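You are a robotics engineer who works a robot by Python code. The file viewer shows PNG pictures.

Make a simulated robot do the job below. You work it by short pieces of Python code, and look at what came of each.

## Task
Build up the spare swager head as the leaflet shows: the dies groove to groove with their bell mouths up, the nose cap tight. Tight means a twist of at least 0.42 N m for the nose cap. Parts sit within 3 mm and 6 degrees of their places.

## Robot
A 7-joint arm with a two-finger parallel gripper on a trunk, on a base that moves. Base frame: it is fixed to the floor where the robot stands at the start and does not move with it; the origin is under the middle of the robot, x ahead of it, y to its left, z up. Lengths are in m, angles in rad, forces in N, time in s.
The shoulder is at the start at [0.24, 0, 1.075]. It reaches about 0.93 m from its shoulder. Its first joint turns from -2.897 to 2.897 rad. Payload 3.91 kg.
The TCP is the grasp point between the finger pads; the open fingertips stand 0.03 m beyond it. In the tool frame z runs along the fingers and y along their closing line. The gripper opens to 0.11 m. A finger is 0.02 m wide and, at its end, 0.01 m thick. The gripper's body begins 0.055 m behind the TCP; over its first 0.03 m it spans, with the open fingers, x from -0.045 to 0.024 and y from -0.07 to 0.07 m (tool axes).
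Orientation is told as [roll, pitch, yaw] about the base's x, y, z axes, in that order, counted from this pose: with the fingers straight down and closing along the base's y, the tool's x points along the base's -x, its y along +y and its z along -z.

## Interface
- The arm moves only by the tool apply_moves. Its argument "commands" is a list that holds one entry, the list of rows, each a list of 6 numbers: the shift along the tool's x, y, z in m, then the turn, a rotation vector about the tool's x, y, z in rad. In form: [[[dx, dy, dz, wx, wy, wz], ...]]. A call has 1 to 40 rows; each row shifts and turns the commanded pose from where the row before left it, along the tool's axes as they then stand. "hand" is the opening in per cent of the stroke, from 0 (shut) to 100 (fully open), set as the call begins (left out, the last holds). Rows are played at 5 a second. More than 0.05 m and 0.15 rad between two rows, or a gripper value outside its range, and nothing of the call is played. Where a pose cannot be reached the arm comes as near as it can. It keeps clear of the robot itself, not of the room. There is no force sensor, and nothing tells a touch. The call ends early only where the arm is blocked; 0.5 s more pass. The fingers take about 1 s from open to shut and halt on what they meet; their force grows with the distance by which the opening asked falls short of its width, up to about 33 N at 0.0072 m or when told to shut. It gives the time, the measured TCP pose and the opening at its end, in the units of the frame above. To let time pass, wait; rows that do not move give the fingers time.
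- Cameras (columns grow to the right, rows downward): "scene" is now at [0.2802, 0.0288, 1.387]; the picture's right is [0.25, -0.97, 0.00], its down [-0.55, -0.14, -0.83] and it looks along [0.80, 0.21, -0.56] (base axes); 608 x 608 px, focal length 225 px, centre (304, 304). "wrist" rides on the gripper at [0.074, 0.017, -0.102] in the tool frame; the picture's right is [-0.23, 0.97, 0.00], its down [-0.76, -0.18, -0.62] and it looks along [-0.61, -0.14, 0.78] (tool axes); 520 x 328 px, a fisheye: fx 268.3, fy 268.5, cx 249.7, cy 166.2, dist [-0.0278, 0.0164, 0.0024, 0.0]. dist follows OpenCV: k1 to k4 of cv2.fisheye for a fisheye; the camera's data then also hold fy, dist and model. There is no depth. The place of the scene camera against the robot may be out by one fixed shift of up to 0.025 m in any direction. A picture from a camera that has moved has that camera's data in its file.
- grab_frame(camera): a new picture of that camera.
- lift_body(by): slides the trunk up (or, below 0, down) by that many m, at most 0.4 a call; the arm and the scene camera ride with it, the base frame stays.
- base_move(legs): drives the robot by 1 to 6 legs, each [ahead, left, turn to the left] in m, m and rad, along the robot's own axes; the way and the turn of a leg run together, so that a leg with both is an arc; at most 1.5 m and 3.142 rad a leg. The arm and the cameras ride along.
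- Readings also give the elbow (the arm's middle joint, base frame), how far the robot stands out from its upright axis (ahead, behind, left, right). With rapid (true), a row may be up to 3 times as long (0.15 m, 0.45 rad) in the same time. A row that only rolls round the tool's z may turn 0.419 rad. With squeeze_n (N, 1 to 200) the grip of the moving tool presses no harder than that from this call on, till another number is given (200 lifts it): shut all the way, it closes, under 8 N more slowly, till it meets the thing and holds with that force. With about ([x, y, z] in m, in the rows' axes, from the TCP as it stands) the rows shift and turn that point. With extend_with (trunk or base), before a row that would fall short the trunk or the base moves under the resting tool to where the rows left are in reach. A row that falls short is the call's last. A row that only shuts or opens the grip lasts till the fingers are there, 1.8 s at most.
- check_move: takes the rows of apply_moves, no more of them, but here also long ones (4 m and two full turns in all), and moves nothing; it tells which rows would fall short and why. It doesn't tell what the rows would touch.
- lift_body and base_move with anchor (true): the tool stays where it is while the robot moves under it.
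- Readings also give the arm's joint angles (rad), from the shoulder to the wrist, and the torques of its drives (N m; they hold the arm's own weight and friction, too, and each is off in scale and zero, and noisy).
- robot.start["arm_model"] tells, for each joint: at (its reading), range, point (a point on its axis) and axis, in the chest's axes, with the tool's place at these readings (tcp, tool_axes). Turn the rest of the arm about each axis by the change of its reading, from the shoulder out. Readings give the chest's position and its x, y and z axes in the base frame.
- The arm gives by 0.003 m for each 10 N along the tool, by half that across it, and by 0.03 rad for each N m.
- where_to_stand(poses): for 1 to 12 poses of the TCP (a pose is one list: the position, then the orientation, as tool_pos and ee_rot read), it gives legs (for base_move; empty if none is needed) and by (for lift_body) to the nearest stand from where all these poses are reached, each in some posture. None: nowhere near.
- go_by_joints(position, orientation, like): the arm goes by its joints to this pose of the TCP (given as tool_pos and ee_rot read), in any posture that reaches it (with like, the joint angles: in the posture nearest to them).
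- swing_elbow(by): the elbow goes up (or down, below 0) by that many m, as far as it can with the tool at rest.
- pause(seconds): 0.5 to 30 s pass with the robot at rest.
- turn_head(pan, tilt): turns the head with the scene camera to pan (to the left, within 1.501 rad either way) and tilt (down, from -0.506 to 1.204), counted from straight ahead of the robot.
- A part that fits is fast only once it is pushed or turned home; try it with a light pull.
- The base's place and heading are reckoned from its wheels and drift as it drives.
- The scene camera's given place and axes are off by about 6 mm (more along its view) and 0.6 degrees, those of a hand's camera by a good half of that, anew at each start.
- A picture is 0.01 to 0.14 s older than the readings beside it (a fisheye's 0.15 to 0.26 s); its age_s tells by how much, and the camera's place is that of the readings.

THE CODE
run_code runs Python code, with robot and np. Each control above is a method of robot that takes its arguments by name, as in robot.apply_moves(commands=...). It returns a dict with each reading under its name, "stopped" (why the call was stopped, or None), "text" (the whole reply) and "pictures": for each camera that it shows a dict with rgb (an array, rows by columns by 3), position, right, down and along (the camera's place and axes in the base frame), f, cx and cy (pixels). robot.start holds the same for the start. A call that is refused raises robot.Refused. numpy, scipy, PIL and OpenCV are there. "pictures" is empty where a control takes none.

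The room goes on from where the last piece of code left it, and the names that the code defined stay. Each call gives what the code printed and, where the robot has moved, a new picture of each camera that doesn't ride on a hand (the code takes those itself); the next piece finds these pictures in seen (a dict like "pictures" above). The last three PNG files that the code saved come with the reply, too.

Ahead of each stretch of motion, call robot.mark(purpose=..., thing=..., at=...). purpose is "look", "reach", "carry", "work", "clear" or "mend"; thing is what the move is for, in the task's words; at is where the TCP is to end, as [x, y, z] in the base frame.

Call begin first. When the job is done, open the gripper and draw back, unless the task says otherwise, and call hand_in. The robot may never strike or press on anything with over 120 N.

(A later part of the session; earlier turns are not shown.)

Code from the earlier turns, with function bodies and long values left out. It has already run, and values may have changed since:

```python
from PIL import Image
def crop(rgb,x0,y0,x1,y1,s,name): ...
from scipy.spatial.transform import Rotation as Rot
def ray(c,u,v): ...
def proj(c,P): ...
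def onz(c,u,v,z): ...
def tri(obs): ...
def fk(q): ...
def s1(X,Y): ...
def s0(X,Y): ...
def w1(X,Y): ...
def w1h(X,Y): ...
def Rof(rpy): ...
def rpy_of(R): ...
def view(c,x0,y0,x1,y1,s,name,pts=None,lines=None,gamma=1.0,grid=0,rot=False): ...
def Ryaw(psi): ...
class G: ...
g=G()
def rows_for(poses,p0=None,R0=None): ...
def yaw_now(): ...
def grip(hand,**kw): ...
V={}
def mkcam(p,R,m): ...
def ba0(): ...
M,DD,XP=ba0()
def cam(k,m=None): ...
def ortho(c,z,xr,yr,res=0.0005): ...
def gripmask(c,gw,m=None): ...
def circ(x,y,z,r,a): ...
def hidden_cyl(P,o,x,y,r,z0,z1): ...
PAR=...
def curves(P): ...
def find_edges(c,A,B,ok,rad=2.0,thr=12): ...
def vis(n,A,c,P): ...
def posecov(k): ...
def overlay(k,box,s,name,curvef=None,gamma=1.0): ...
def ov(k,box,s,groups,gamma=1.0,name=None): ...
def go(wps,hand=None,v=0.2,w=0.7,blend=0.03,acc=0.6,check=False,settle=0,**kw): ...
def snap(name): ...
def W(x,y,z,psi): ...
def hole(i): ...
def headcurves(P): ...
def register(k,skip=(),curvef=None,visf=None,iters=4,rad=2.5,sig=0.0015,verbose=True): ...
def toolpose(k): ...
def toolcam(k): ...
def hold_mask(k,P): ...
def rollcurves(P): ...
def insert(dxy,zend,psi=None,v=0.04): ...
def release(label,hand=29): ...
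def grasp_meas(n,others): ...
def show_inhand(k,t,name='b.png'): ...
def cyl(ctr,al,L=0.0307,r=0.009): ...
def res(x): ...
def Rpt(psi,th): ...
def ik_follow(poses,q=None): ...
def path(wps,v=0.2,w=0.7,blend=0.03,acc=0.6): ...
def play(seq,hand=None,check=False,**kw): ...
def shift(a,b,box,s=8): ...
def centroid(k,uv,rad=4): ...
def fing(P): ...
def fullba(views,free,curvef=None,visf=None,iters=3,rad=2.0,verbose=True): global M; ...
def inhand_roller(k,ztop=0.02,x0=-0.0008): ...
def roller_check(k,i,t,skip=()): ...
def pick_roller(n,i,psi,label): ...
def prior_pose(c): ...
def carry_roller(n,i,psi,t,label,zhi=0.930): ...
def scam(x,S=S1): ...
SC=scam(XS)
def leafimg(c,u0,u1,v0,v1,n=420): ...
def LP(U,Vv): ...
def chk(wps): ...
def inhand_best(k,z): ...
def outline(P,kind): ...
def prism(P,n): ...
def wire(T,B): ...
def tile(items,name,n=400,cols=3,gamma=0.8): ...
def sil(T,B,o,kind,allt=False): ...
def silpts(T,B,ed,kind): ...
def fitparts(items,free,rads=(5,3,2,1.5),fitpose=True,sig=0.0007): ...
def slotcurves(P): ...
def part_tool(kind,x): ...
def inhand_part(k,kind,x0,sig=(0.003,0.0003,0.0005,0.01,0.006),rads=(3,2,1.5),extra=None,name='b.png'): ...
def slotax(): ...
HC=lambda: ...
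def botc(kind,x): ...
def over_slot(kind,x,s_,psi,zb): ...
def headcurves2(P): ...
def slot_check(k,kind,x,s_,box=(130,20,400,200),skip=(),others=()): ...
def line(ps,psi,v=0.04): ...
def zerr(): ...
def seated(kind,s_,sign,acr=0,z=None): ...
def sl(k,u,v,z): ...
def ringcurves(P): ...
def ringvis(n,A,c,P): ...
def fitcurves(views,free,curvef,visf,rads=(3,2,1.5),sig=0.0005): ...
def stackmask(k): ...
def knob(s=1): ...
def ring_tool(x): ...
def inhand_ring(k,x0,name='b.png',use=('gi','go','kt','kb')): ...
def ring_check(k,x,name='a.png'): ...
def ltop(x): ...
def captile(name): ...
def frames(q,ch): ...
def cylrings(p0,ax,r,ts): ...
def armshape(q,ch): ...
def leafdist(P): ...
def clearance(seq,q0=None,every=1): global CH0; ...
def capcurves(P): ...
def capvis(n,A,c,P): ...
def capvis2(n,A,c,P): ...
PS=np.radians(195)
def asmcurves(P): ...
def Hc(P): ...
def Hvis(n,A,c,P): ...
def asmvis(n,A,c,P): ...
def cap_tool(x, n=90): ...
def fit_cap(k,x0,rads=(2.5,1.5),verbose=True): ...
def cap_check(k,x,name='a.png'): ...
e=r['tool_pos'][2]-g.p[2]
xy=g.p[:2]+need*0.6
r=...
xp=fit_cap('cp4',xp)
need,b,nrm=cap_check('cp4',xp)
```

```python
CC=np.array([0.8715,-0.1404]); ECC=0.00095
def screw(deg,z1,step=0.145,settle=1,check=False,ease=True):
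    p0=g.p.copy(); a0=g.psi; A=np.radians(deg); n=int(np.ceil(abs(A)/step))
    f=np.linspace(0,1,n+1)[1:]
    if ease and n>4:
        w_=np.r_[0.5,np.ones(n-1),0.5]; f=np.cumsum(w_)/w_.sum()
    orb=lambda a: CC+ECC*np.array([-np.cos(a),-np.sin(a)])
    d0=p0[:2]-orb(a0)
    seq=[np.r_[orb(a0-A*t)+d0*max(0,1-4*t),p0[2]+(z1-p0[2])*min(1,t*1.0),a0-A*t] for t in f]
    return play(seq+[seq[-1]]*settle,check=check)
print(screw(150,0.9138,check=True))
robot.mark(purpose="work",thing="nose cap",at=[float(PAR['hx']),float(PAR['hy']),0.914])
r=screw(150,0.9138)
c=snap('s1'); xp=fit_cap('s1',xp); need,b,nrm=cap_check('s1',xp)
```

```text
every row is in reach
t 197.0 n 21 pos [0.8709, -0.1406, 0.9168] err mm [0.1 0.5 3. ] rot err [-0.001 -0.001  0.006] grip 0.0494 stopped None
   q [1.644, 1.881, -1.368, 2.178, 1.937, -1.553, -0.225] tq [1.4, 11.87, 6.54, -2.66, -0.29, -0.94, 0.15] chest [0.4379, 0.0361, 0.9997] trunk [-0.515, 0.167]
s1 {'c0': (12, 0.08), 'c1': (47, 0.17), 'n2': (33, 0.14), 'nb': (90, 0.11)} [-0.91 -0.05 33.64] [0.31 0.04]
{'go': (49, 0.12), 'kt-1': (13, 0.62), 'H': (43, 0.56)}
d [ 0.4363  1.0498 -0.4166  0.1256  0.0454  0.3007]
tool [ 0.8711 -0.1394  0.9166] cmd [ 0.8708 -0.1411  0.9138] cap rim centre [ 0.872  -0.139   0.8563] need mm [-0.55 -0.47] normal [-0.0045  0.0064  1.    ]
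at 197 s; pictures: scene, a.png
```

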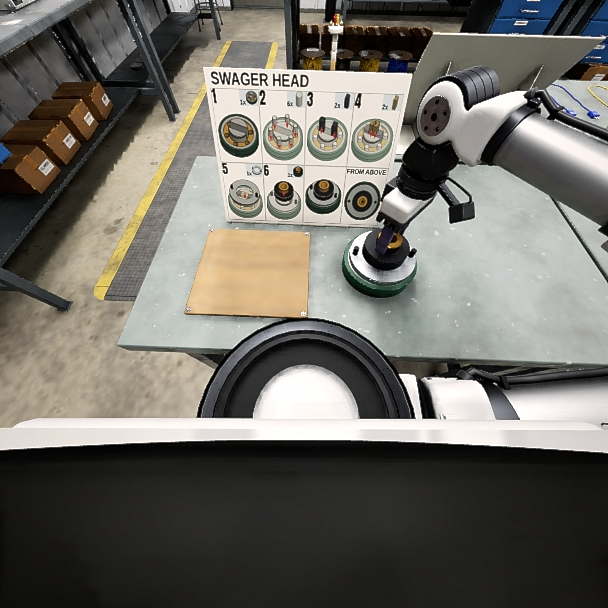

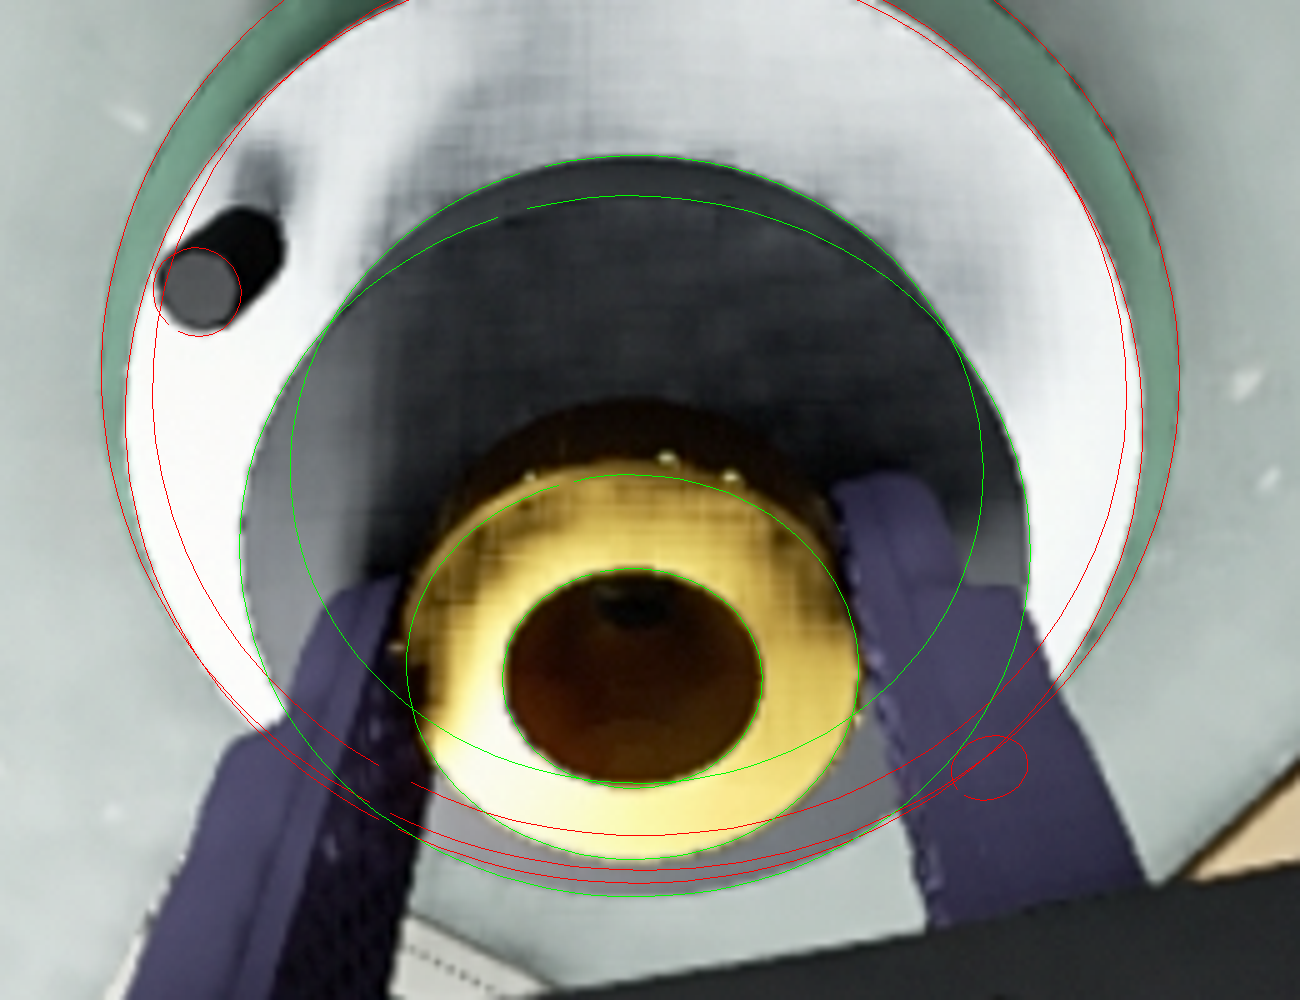

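```python
def twist():
    r=g.last; er=Rot.from_matrix(Rof(r['ee_rot'])@g.R.T).as_rotvec()
    return r['joint torques'][6],er[2]
r=screw(100,0.9138,settle=0)
print(twist())
c=snap('s2'); xp=fit_cap('s2',xp); need,b,nrm=cap_check('s2',xp)
```

```text
t 200.2 n 14 pos [0.8713, -0.1391, 0.9169] err mm [0.3 0.5 3.1] rot err [-0.003  0.     0.005] grip 0.0494 stopped None
   q [1.641, 1.874, -1.372, 2.182, 1.932, -1.555, 1.527] tq [1.39, 11.62, 6.65, -3.5, -0.28, -0.88, 0.07] chest [0.4381, 0.0369, 1.0004] trunk [-0.515, 0.167]
(0.07, np.float64(0.004929085309487951))
s2 {'c0': (12, 0.06), 'c1': (53, 0.2), 'n2': (33, 0.16), 'nb': (90, 0.17)} [-0.9  -0.05 33.61] [0.23 0.12]
{'go': (50, 0.17), 'kt1': (6, 0.63), 'H': (33, 0.93)}
d [ 0.3629  0.0398 -0.1775 -0.031  -0.1543  0.1726]
tool [ 0.8714 -0.1384  0.9162] cmd [ 0.871  -0.1396  0.9138] cap rim centre [ 0.8717 -0.1393  0.8559] need mm [-0.31 -0.14] normal [0.0049 0.0025 1.    ]
at 200 s; pictures: scene, a.png
```

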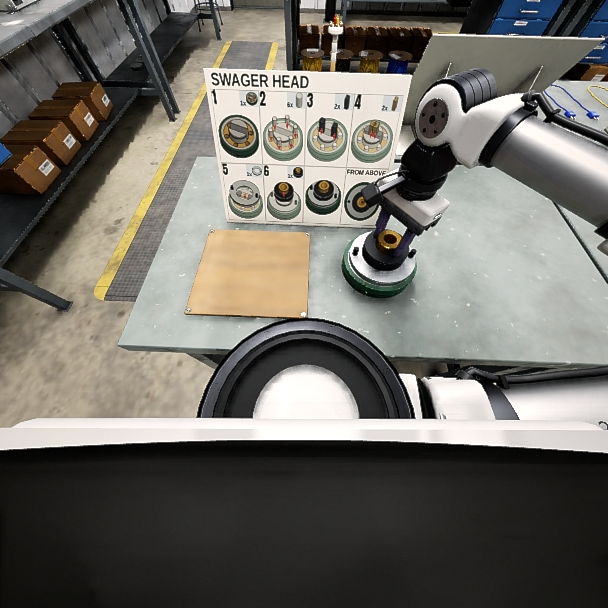

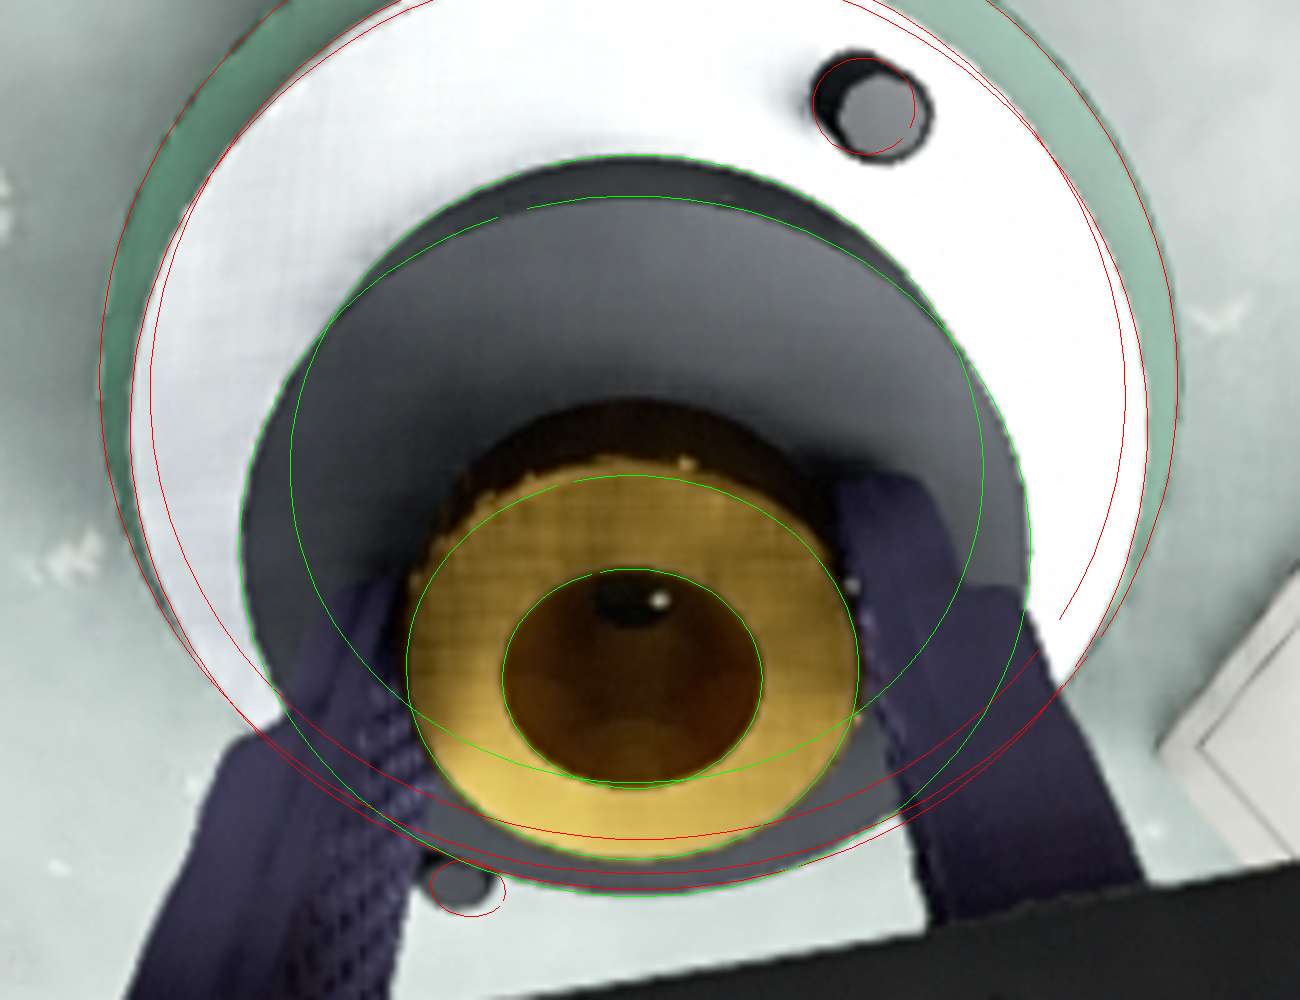

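```python
c=snap('s2b'); xp=fit_cap('s2b',xp); need,b,nrm=cap_check('s2b',xp,'b.png')
for i in range(3):
    r=screw(26,0.9138,step=0.14,settle=0,ease=False); tq,er=twist(); print('turned',round(np.degrees(PS-g.psi)),tq,er)
    if tq>0.3 or er>0.012 or r['stopped']: break
c=snap('s3'); xp=fit_cap('s3',xp); need,b,nrm=cap_check('s3',xp)
```

```text
s2b {'c0': (12, 0.06), 'c1': (53, 0.19), 'n2': (33, 0.15), 'nb': (90, 0.17)} [-0.9  -0.05 33.61] [0.23 0.12]
{'go': (50, 0.19), 'kt1': (6, 0.59), 'H': (37, 0.96)}
d [ 0.3562 -0.0069 -0.1978 -0.0483 -0.1342  0.1784]
tool [ 0.8714 -0.1385  0.9162] cmd [ 0.871  -0.1396  0.9138] cap rim centre [ 0.8717 -0.1394  0.8558] need mm [-0.31 -0.09] normal [0.0049 0.0026 1.    ]
t 201.3 n 4 pos [0.8716, -0.139, 0.9168] err mm [0.2 0.5 3. ] rot err [-0.     0.002  0.004] grip 0.0494 stopped None
   q [1.639, 1.874, -1.372, 2.18, 1.932, -1.553, 1.981] tq [1.79, 12.77, 6.86, -3.03, -0.1, -1.03, 0.12] chest [0.4382, 0.0368, 1.0006] trunk [-0.515, 0.167]
turned 276 0.12 0.0037166928765082936
t 202.5 n 4 pos [0.8717, -0.1394, 0.917] err mm [-0.1  0.1  3.2] rot err [0.001 0.001 0.003] grip 0.0494 stopped None
   q [1.639, 1.873, -1.372, 2.18, 1.932, -1.555, 2.438] tq [1.51, 12.28, 7.53, -3.14, -0.21, -0.93, 0.05] chest [0.4382, 0.0368, 1.0005] trunk [-0.515, 0.167]
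turned 302 0.05 0.002502799216882717
t 203.6 n 4 pos [0.872, -0.1395, 0.9168] err mm [-0.1  0.2  3. ] rot err [0.001 0.002 0.007] grip 0.0494 stopped None
   q [1.649, 1.934, -1.401, 2.178, 1.965, -1.496, 2.864] tq [1.29, 10.93, 7.0, -4.09, -0.32, -0.3, 0.09] chest [0.4379, 0.0368, 1.0005] trunk [-0.515, 0.167]
turned 328 0.09 0.0072869021158263655
s3 {'c0': (12, 0.04), 'c1': (48, 0.18), 'n2': (33, 0.23), 'nb': (81, 0.15)} [-0.85 -0.01 33.47] [0.27 0.11]
{'go': (49, 0.11), 'kt1': (4, 1.1), 'H': (38, 0.81)}
d [ 0.1718 -0.0418 -0.6486 -0.0803  0.0249  0.0174]
tool [ 0.8723 -0.1388  0.9157] cmd [ 0.8721 -0.1397  0.9138] cap rim centre [ 0.8716 -0.1392  0.8555] need mm [-0.18 -0.27] normal [ 0.0032 -0.0056  1.    ]
at 204 s; pictures: scene, b.png, a.png
```

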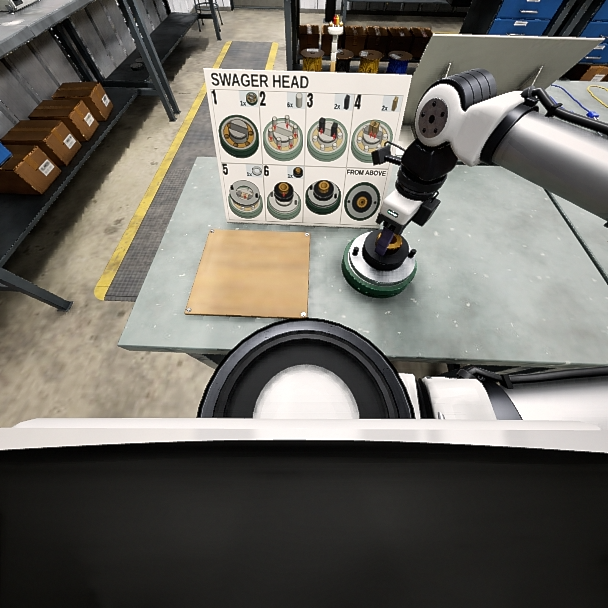

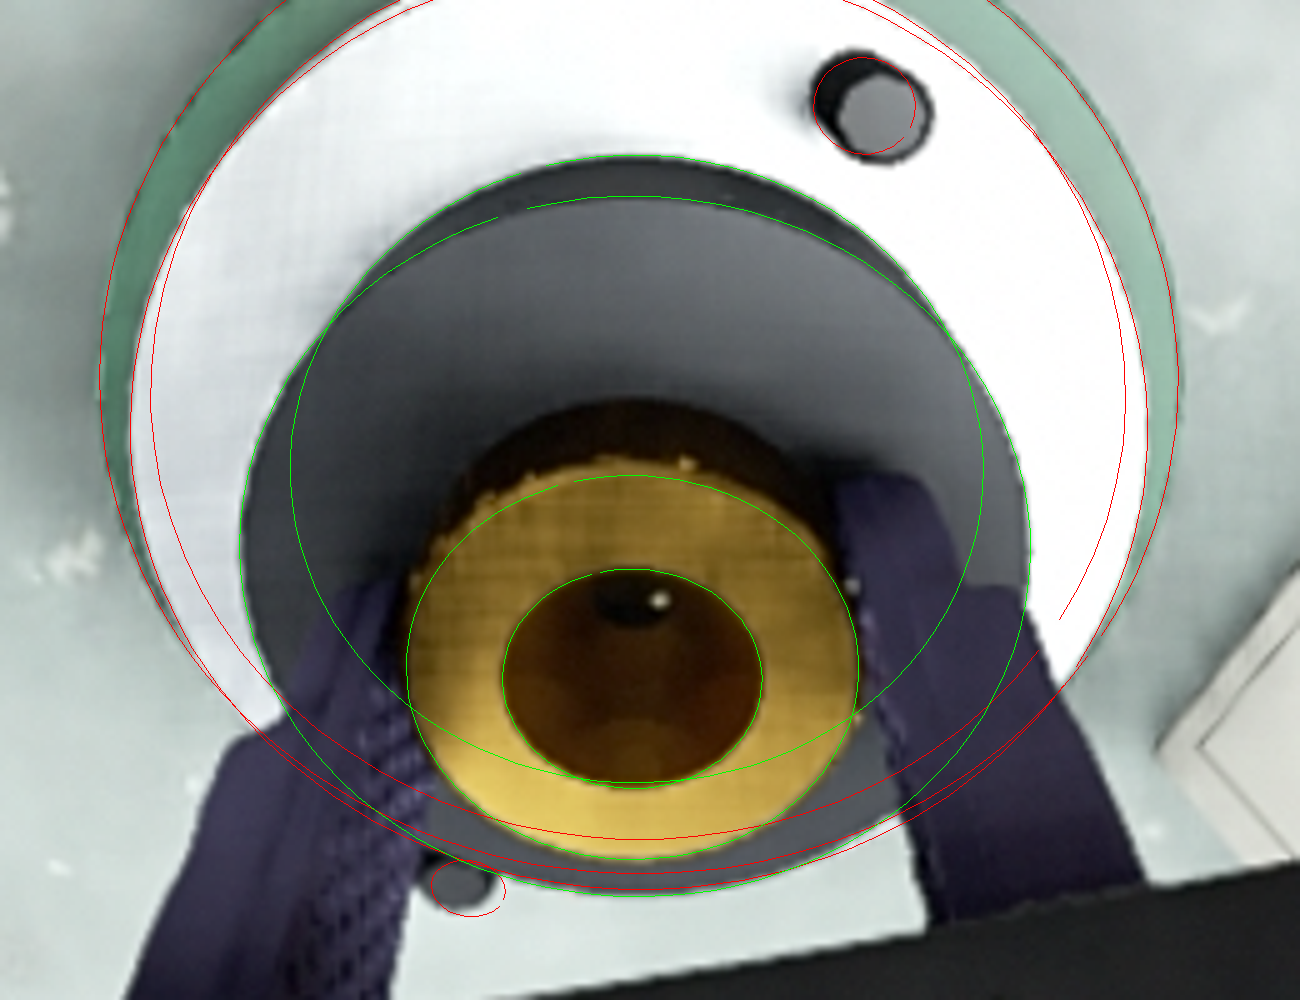

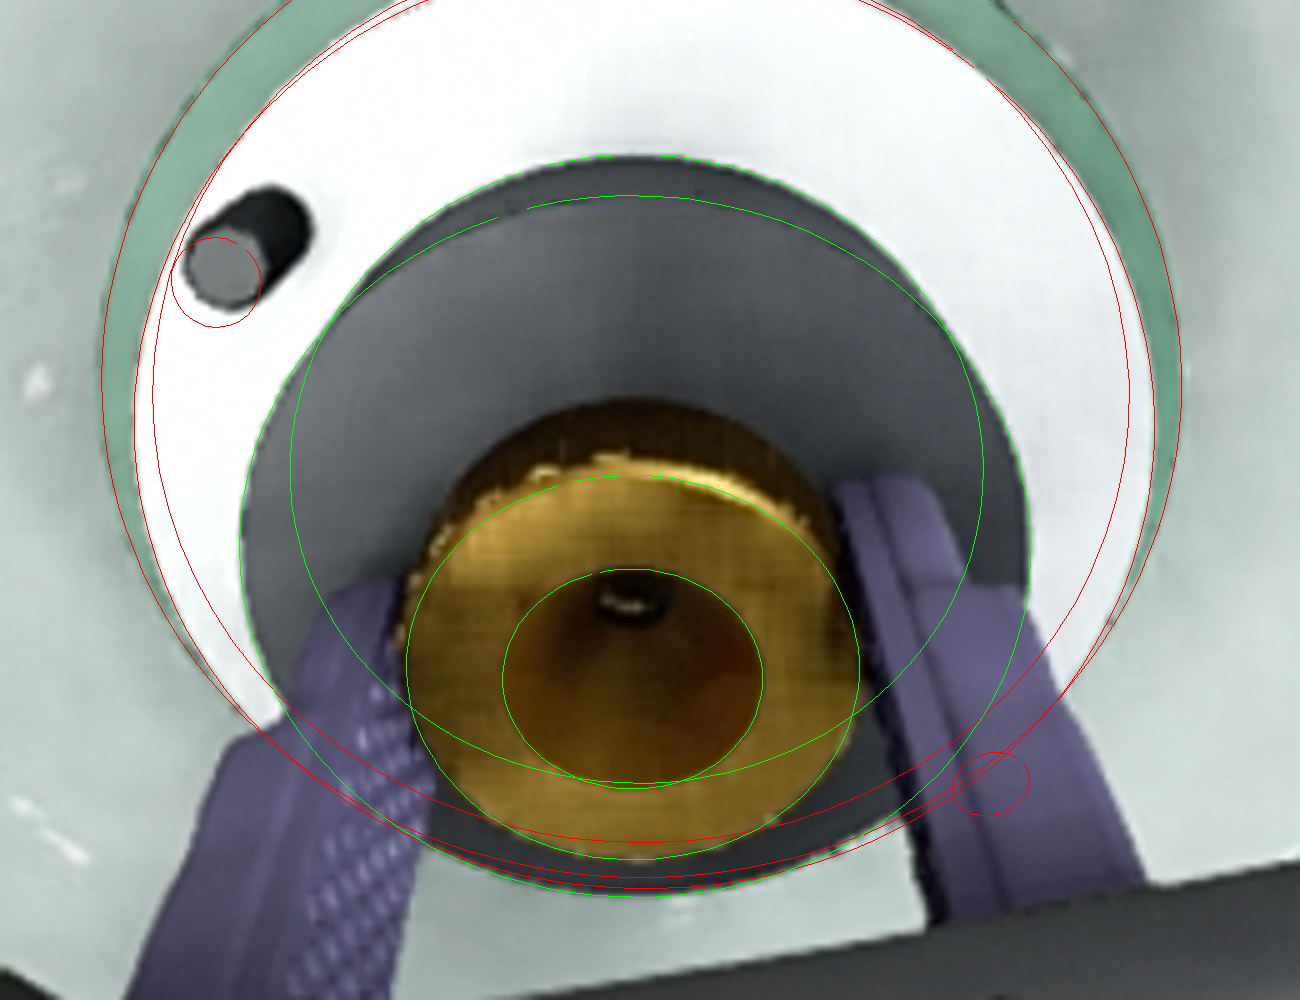

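```python
c=snap('s3b'); xp=fit_cap('s3b',xp); need,b,nrm=cap_check('s3b',xp,'b.png')
for k in('cp3','cp4','s1','s2','s2b','s3','s3b'):
    # free registration (weak prior on the height)
    d0=DD[k].copy(); p,R=register(k,skip=('sp','sl-1','sl1','kt1','kt-1'),curvef=asmcurves,visf=asmvis,sig=0.004,verbose=False); DD[k]=d0
    print(k,V[k].get('age_s'),'prior',V[k]['p0'],'reg',toolpose(k)[0],'free',p)
im=Image.new('RGB',(1400,700))
S=seen['scene'] if 'scene' in seen else None
im.paste(view(S,330,215,430,315,7,None),(0,0)); im.paste(view(SC,330,215,430,315,7,None),(700,0)); im.save('a.png')
```

```text
s3b {'c0': (12, 0.06), 'c1': (50, 0.19), 'n2': (33, 0.22), 'nb': (83, 0.17)} [-0.88 -0.   33.49] [0.23 0.1 ]
{'go': (49, 0.45), 'kt1': (6, 0.39), 'H': (46, 0.28)}
d [-0.0976 -0.7719 -1.3975 -0.0456  0.4069 -0.0477]
tool [ 0.872  -0.1395  0.915 ] cmd [ 0.8721 -0.1397  0.9138] cap rim centre [ 0.8713 -0.14    0.8548] need mm [0.11 0.49] normal [ 0.0031 -0.0051  1.    ]
cp3 0.195 prior [ 0.8716 -0.1397  0.9225] reg [ 0.8719 -0.1398  0.9231] free [ 0.8721 -0.1397  0.9232]
cp4 0.19 prior [ 0.8731 -0.1395  0.918 ] reg [ 0.8723 -0.1391  0.9175] free [ 0.8723 -0.1391  0.9174]
s1 0.205 prior [ 0.8707 -0.1404  0.917 ] reg [ 0.8711 -0.1394  0.9166] free [ 0.871  -0.1394  0.9164]
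s2 0.208 prior [ 0.871  -0.1385  0.9164] reg [ 0.8714 -0.1384  0.9162] free [ 0.8714 -0.1384  0.9162]
s2b 0.208 prior [ 0.871  -0.1385  0.9164] reg [ 0.8714 -0.1385  0.9162] free [ 0.8714 -0.1384  0.9162]
s3 0.194 prior [ 0.8721 -0.1387  0.9164] reg [ 0.8723 -0.1388  0.9157] free [ 0.8719 -0.1396  0.9149]
s3b 0.194 prior [ 0.8721 -0.1387  0.9164] reg [ 0.872  -0.1395  0.915 ] free [ 0.8721 -0.1395  0.9149]
at 204 s; pictures: b.png, a.png
```

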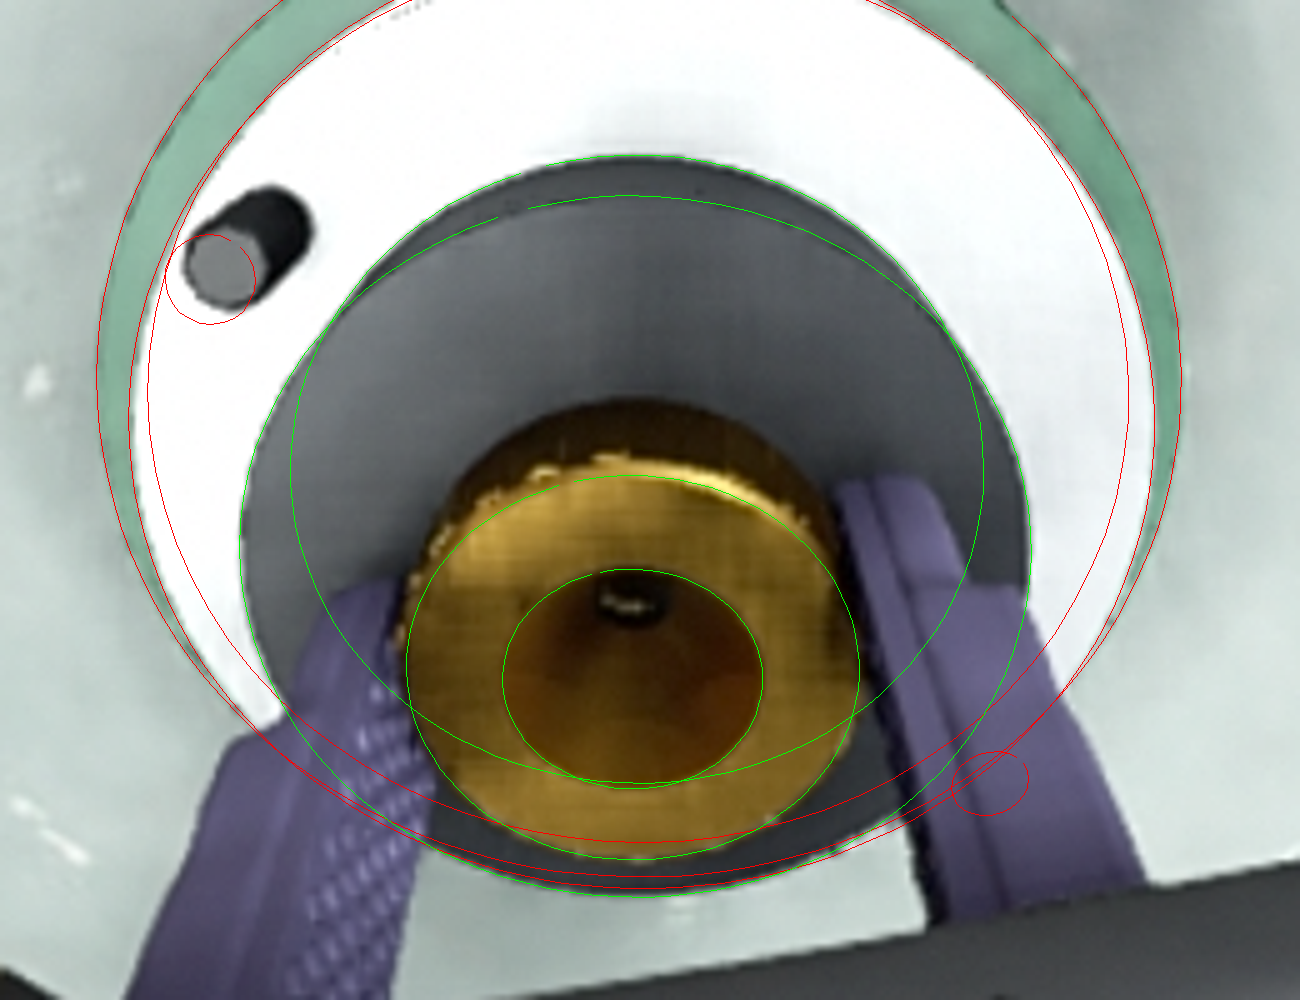

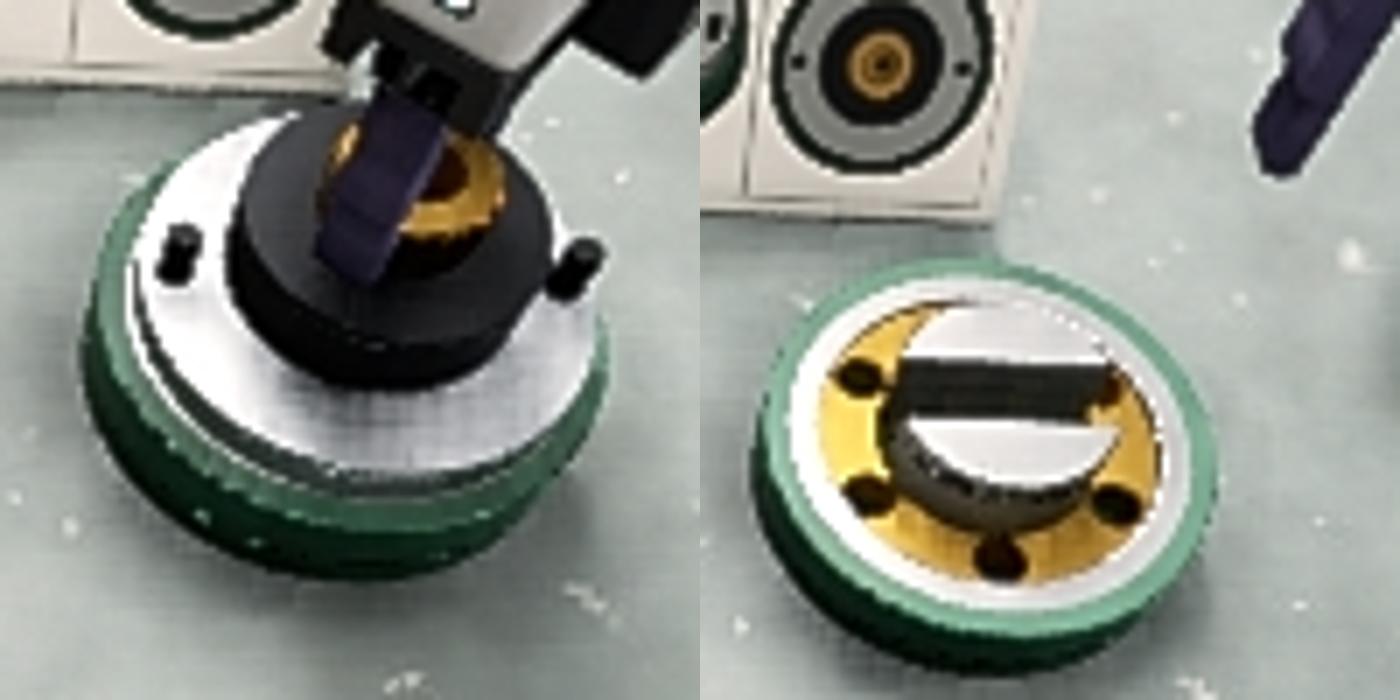

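```python
robot.mark(purpose="work",thing="nose cap",at=[float(PAR['hx']),float(PAR['hy']),0.915])
def rollseq(p,a0,a1,step=0.40):
    A=a1-a0; n=max(1,int(np.ceil(abs(A)/step)))
    w_=np.r_[0.4,np.ones(n-1),0.6] if n>2 else np.ones(n)
    f=np.cumsum(w_)/w_.sum()
    return [np.r_[p,a0+A*t] for t in f]
p1=np.r_[CC,0.9148]
a1=g.psi+np.radians(300)
seq=[np.r_[g.p[:2],0.9148,g.psi]]*2+[np.r_[p1,g.psi]]+rollseq(p1,g.psi,a1)
print(len(seq),np.degrees(a1),play(seq,check=True))
r=play(seq+[seq[-1]],hand=57)
c=snap('s4'); xp=fit_cap('s4',np.r_[0,0,xp[2],0,0]); need,b,nrm=cap_check('s4',xp)
```

```text
18 167.00000000000003 every row is in reach
t 207.7 n 19 pos [0.8697, -0.1404, 0.9147] err mm [-1.8  0.  -0.1] rot err [-0.002  0.002  0.001] grip 0.0632 stopped None
   q [1.597, 1.698, -1.293, 2.182, 1.836, -1.724, -2.288] tq [0.38, 12.17, 8.26, -2.0, 0.01, -0.06, 0.04] chest [0.4382, 0.0354, 1.0023] trunk [-0.515, 0.167]
s4 {'c0': (13, 0.12), 'c1': (53, 0.16), 'n2': (46, 0.15), 'nb': (90, 0.1)} [-0.09 -0.75 32.02] [0.25 0.1 ]
{'go': (45, 0.11), 'kt-1': (14, 0.26), 'H': (32, 0.41)}
d [ 0.7121  0.5474 -0.9299 -0.2074  0.302   0.2169]
tool [ 0.8715 -0.1398  0.9141] cmd [ 0.8715 -0.1404  0.9148] cap rim centre [ 0.8715 -0.139   0.8553] need mm [-0.06 -0.43] normal [ 0.0002 -0.0019  1.    ]
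at 208 s; pictures: scene, a.png
```

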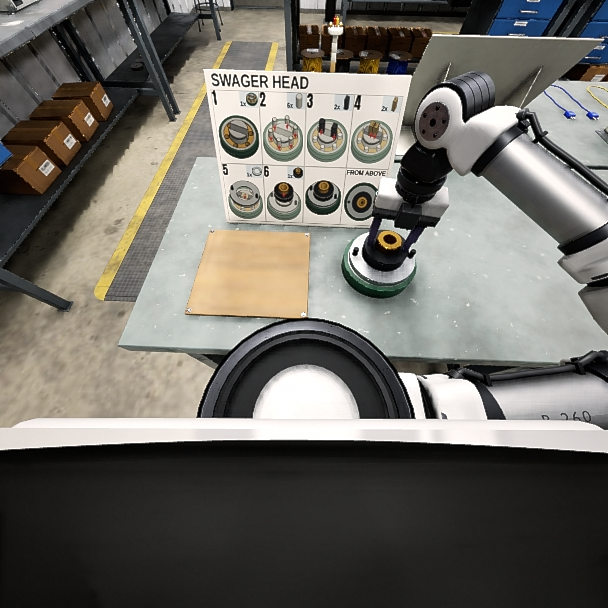

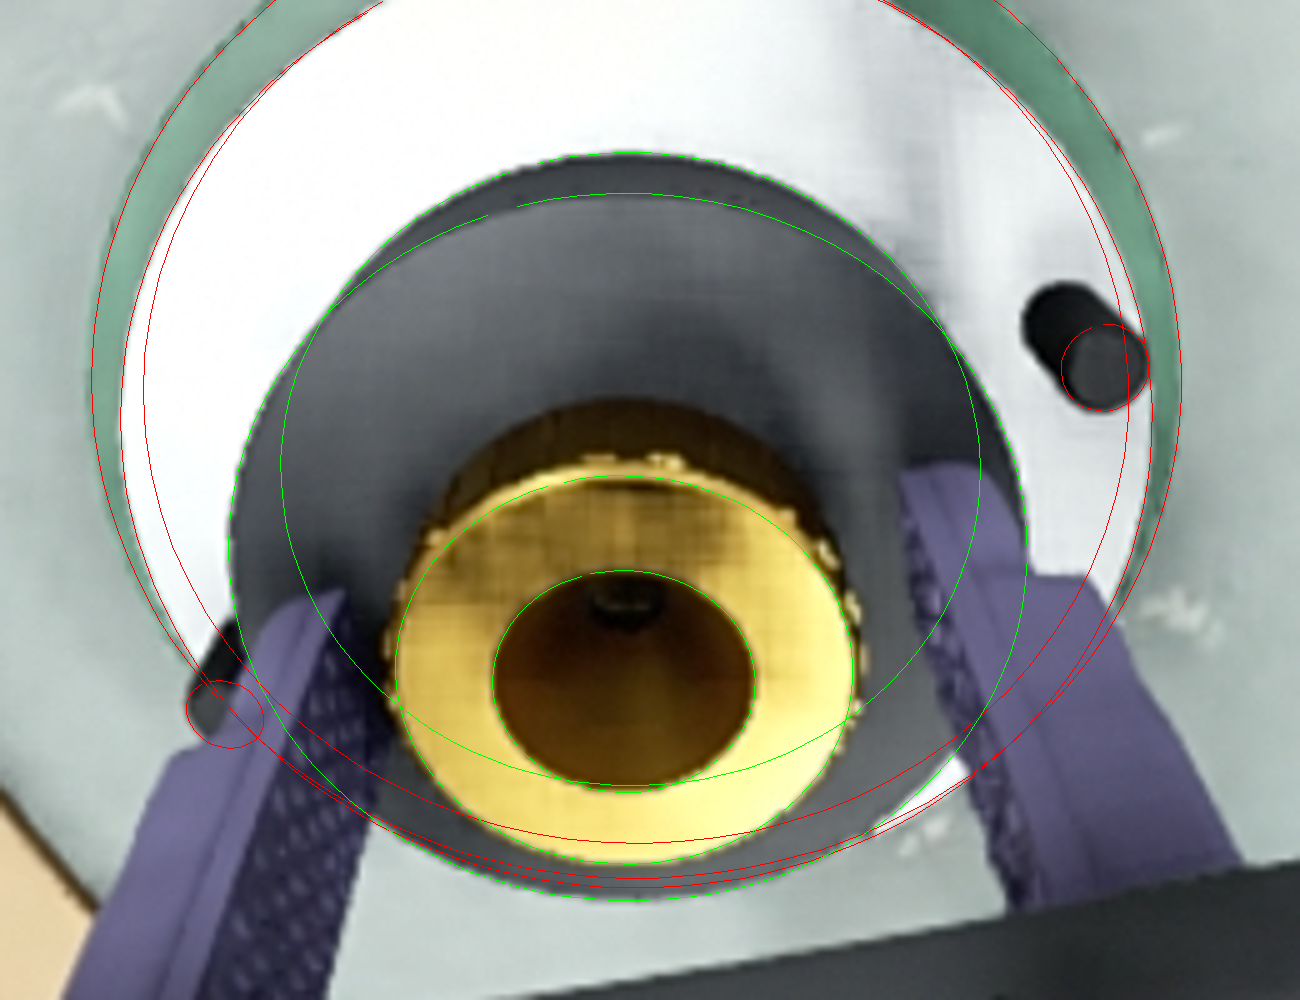

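```python
CC=CC+np.array([0.0001,0.0005]); ECC=0.0
r=play([np.r_[CC,g.p[2],g.psi]],hand=0)
print(twist())
if r['grip_width']>0.051: r=grip(0)
A0=g.psi; T0=328
for i in range(6):
    r=screw(24,g.p[2]-0.00014,step=0.14,settle=0,ease=False); tq,er=twist(); print('turned',round(T0+np.degrees(A0-g.psi)),tq,er)
    if tq>0.28 or er>0.012 or r['stopped']: break
c=snap('s5'); xp=fit_cap('s5',xp); need,b,nrm=cap_check('s5',xp)
```

```text
t 208.9 n 1 pos [0.8713, -0.1396, 0.9142] err mm [-0.3  0.3 -0.6] rot err [0.    0.002 0.001] grip 0.0493 stopped None
   q [1.597, 1.696, -1.293, 2.182, 1.836, -1.724, -2.286] tq [0.52, 12.18, 7.85, -1.95, -0.02, -0.2, 0.05] chest [0.4383, 0.0354, 1.0023] trunk [-0.515, 0.167]
(0.05, np.float64(0.0013001487360861535))
t 209.9 n 3 pos [0.8714, -0.1394, 0.914] err mm [-0.2  0.5 -0.7] rot err [0.001 0.002 0.005] grip 0.0493 stopped None
   q [1.611, 1.744, -1.319, 2.183, 1.859, -1.672, -1.888] tq [1.39, 12.57, 8.87, -3.38, -0.59, -0.51, 0.13] chest [0.4386, 0.0359, 1.0017] trunk [-0.515, 0.167]
turned 352 0.13 0.005179167921717067
t 210.8 n 3 pos [0.8715, -0.1393, 0.9139] err mm [-0.1  0.6 -0.6] rot err [0.001 0.002 0.005] grip 0.0493 stopped None
   q [1.623, 1.791, -1.339, 2.182, 1.887, -1.628, -1.484] tq [1.35, 13.08, 7.99, -3.11, -0.18, -0.89, 0.1] chest [0.4393, 0.0358, 1.0014] trunk [-0.515, 0.167]
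turned 376 0.1 0.005059188019167203
t 211.7 n 3 pos [0.8718, -0.1392, 0.9138] err mm [ 0.2  0.7 -0.6] rot err [0.005 0.001 0.003] grip 0.0493 stopped None
   q [1.635, 1.854, -1.367, 2.18, 1.922, -1.569, -1.086] tq [1.47, 11.88, 8.21, -4.25, -0.47, -0.59, 0.18] chest [0.4382, 0.036, 1.0002] trunk [-0.515, 0.167]
turned 400 0.18 0.0029397042414284493
t 212.7 n 3 pos [0.8712, -0.1396, 0.9145] err mm [-0.4  0.3  0.3] rot err [ 0.004 -0.001  0.005] grip 0.0493 stopped None
   q [1.644, 1.887, -1.381, 2.18, 1.937, -1.538, -0.679] tq [1.68, 11.94, 7.52, -3.33, 0.0, -1.23, 0.14] chest [0.4385, 0.0359, 1.0] trunk [-0.515, 0.167]
turned 424 0.14 0.004816224662378211
t 213.7 n 3 pos [0.8713, -0.1398, 0.9144] err mm [-0.3  0.1  0.3] rot err [ 0.002 -0.001  0.003] grip 0.0493 stopped None
   q [1.642, 1.871, -1.379, 2.183, 1.925, -1.545, -0.251] tq [1.92, 13.21, 8.22, -3.25, -0.15, -1.12, 0.08] chest [0.4385, 0.0364, 1.0008] trunk [-0.515, 0.167]
turned 448 0.08 0.0026962504396436707
t 214.6 n 3 pos [0.8714, -0.1399, 0.9143] err mm [-0.2  0.   0.3] rot err [-0.    -0.004  0.007] grip 0.0493 stopped None
   q [1.642, 1.873, -1.377, 2.183, 1.925, -1.545, 0.164] tq [1.56, 12.9, 7.45, -3.66, 0.02, -1.13, 0.02] chest [0.4384, 0.0366, 1.0004] trunk [-0.515, 0.167]
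turned 472 0.02 0.006570261084176758
s5 {'c0': (12, 0.2), 'c1': (48, 0.17), 'n2': (32, 0.26), 'nb': (90, 0.15)} [ 0.34 -0.06 32.47] [0.27 0.19]
{'go': (43, 0.11), 'kt-1': (5, 0.47), 'H': (38, 0.45)}
d [ 0.1894  0.4215 -0.7776 -0.1637 -0.035   0.043 ]
tool [ 0.8719 -0.1388  0.9132] cmd [ 0.8716 -0.1399  0.914 ] cap rim centre [ 0.8719 -0.1391  0.8541] need mm [-0.46 -0.38] normal [-0.004   0.0056  1.    ]
at 215 s; pictures: scene, a.png
```

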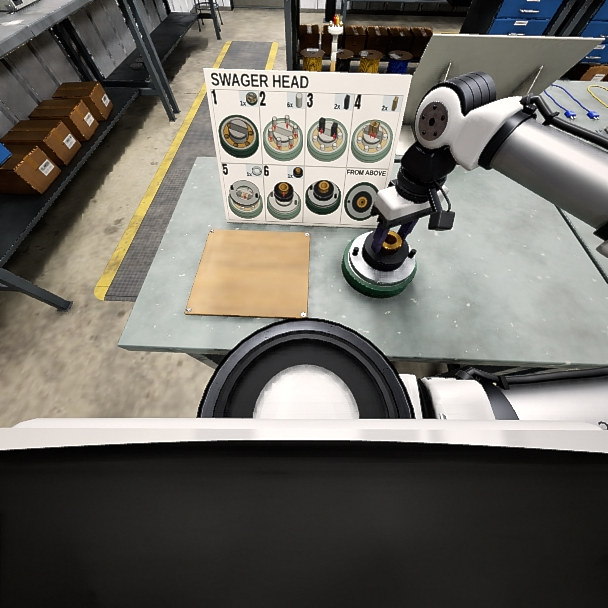

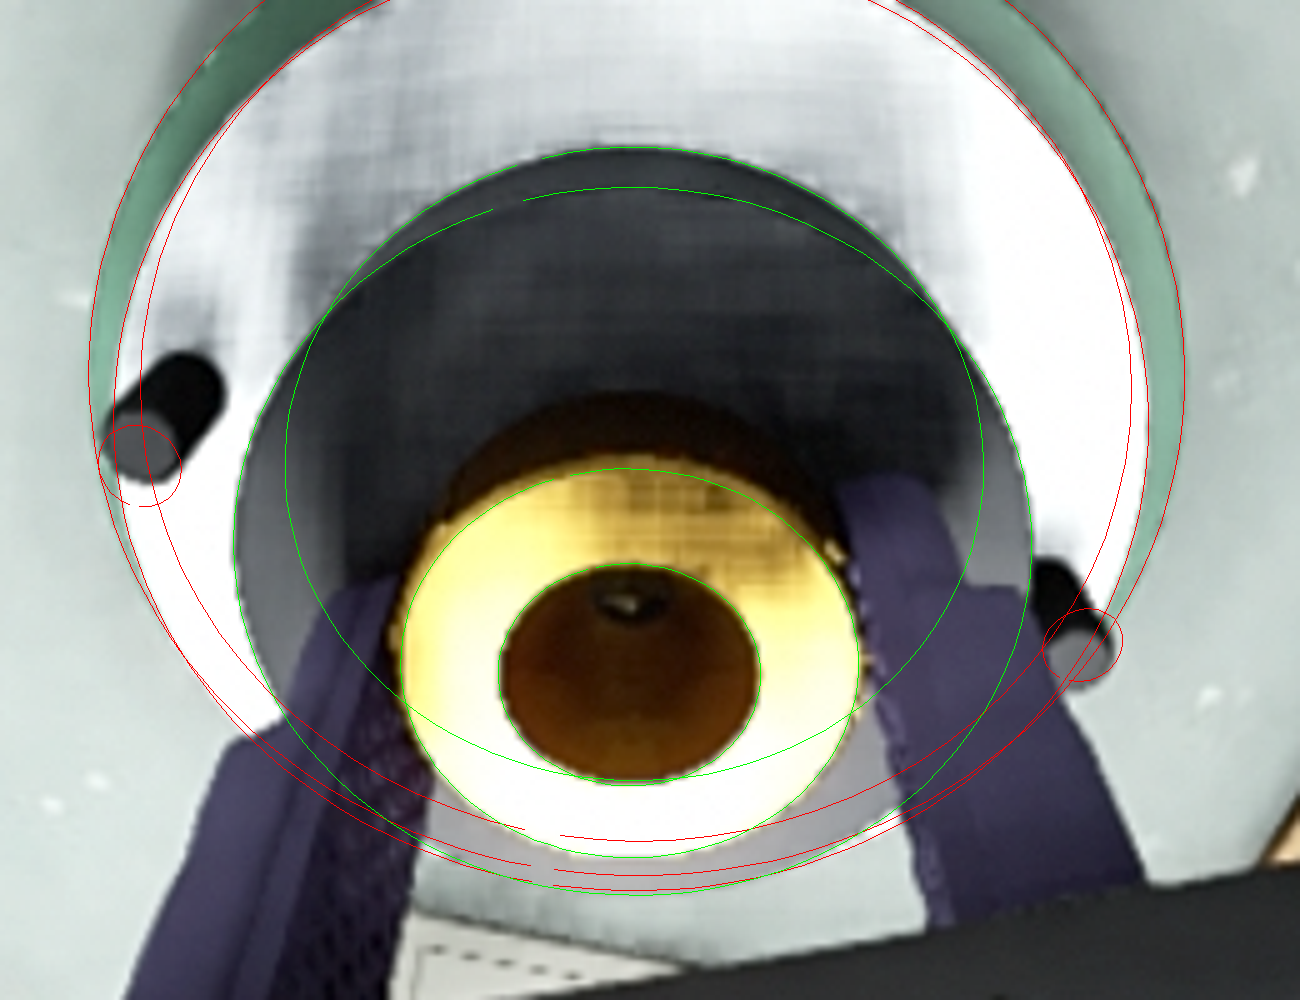

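```python
for i in range(5):
    r=screw(30,g.p[2]-0.00035,step=0.14,settle=0,ease=False); tq,er=twist(); print('turned',round(T0+np.degrees(A0-g.psi)),tq,er)
    if tq>0.28 or er>0.012 or r['stopped']: break
c=snap('s6'); xp=fit_cap('s6',xp); need,b,nrm=cap_check('s6',xp)
```

```text
t 215.7 n 4 pos [0.8717, -0.1404, 0.9146] err mm [ 0.1 -0.5  1. ] rot err [-0.001 -0.005  0.005] grip 0.0493 stopped None
   q [1.644, 1.88, -1.379, 2.183, 1.929, -1.541, 0.686] tq [1.57, 12.13, 7.46, -3.61, -0.04, -0.98, 0.04] chest [0.4393, 0.0357, 1.0005] trunk [-0.515, 0.167]
turned 502 0.04 0.005173036862406669
t 216.8 n 4 pos [0.8716, -0.1406, 0.9144] err mm [ 0.  -0.7  1.1] rot err [-0.002 -0.003  0.005] grip 0.0493 stopped None
   q [1.644, 1.89, -1.384, 2.183, 1.932, -1.532, 1.21] tq [0.61, 11.98, 8.3, -2.87, 0.47, -0.61, 0.1] chest [0.4392, 0.0355, 1.0003] trunk [-0.515, 0.167]
turned 532 0.1 0.0047718168754646755
t 217.9 n 4 pos [0.8714, -0.1408, 0.9143] err mm [-0.2 -0.9  1.4] rot err [-0.005 -0.001  0.004] grip 0.0493 stopped None
   q [1.644, 1.892, -1.391, 2.183, 1.932, -1.529, 1.731] tq [0.16, 11.92, 6.82, -2.49, 0.18, -0.43, 0.14] chest [0.4401, 0.0357, 1.001] trunk [-0.515, 0.167]
turned 562 0.14 0.004368089366562758
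t 219.0 n 4 pos [0.8718, -0.1399, 0.9145] err mm [0.2 0.  1.9] rot err [-0.003  0.001 -0.001] grip 0.0493 stopped None
   q [1.648, 1.906, -1.393, 2.182, 1.943, -1.52, 2.255] tq [0.98, 11.74, 6.88, -2.71, 0.34, -0.65, 0.06] chest [0.4396, 0.0364, 0.9996] trunk [-0.515, 0.167]
turned 592 0.06 -0.0010321247066458678
t 220.1 n 4 pos [0.8716, -0.1398, 0.9143] err mm [0.  0.1 2.1] rot err [-0.003  0.002 -0.001] grip 0.0493 stopped None
   q [1.649, 1.92, -1.398, 2.182, 1.951, -1.51, 2.772] tq [0.93, 11.72, 6.36, -3.09, 0.28, -0.68, 0.08] chest [0.438, 0.0367, 0.999] trunk [-0.515, 0.167]
turned 622 0.08 -0.001431848058067765
s6 {'c0': (12, 0.14), 'c1': (50, 0.15), 'n2': (32, 0.3), 'nb': (73, 0.12)} [ 0.36  0.01 32.32] [0.41 0.23]
{'go': (50, 0.14), 'H': (44, 0.78)}
d [ 0.4004 -0.1185 -0.8753 -0.1436 -0.0165  0.004 ]
tool [ 0.8714 -0.1398  0.9128] cmd [ 0.8716 -0.1399  0.9122] cap rim centre [ 0.8714 -0.1395  0.8537] need mm [-0.04  0.02] normal [ 0.0056 -0.004   1.    ]
at 220 s; pictures: scene, a.png
```

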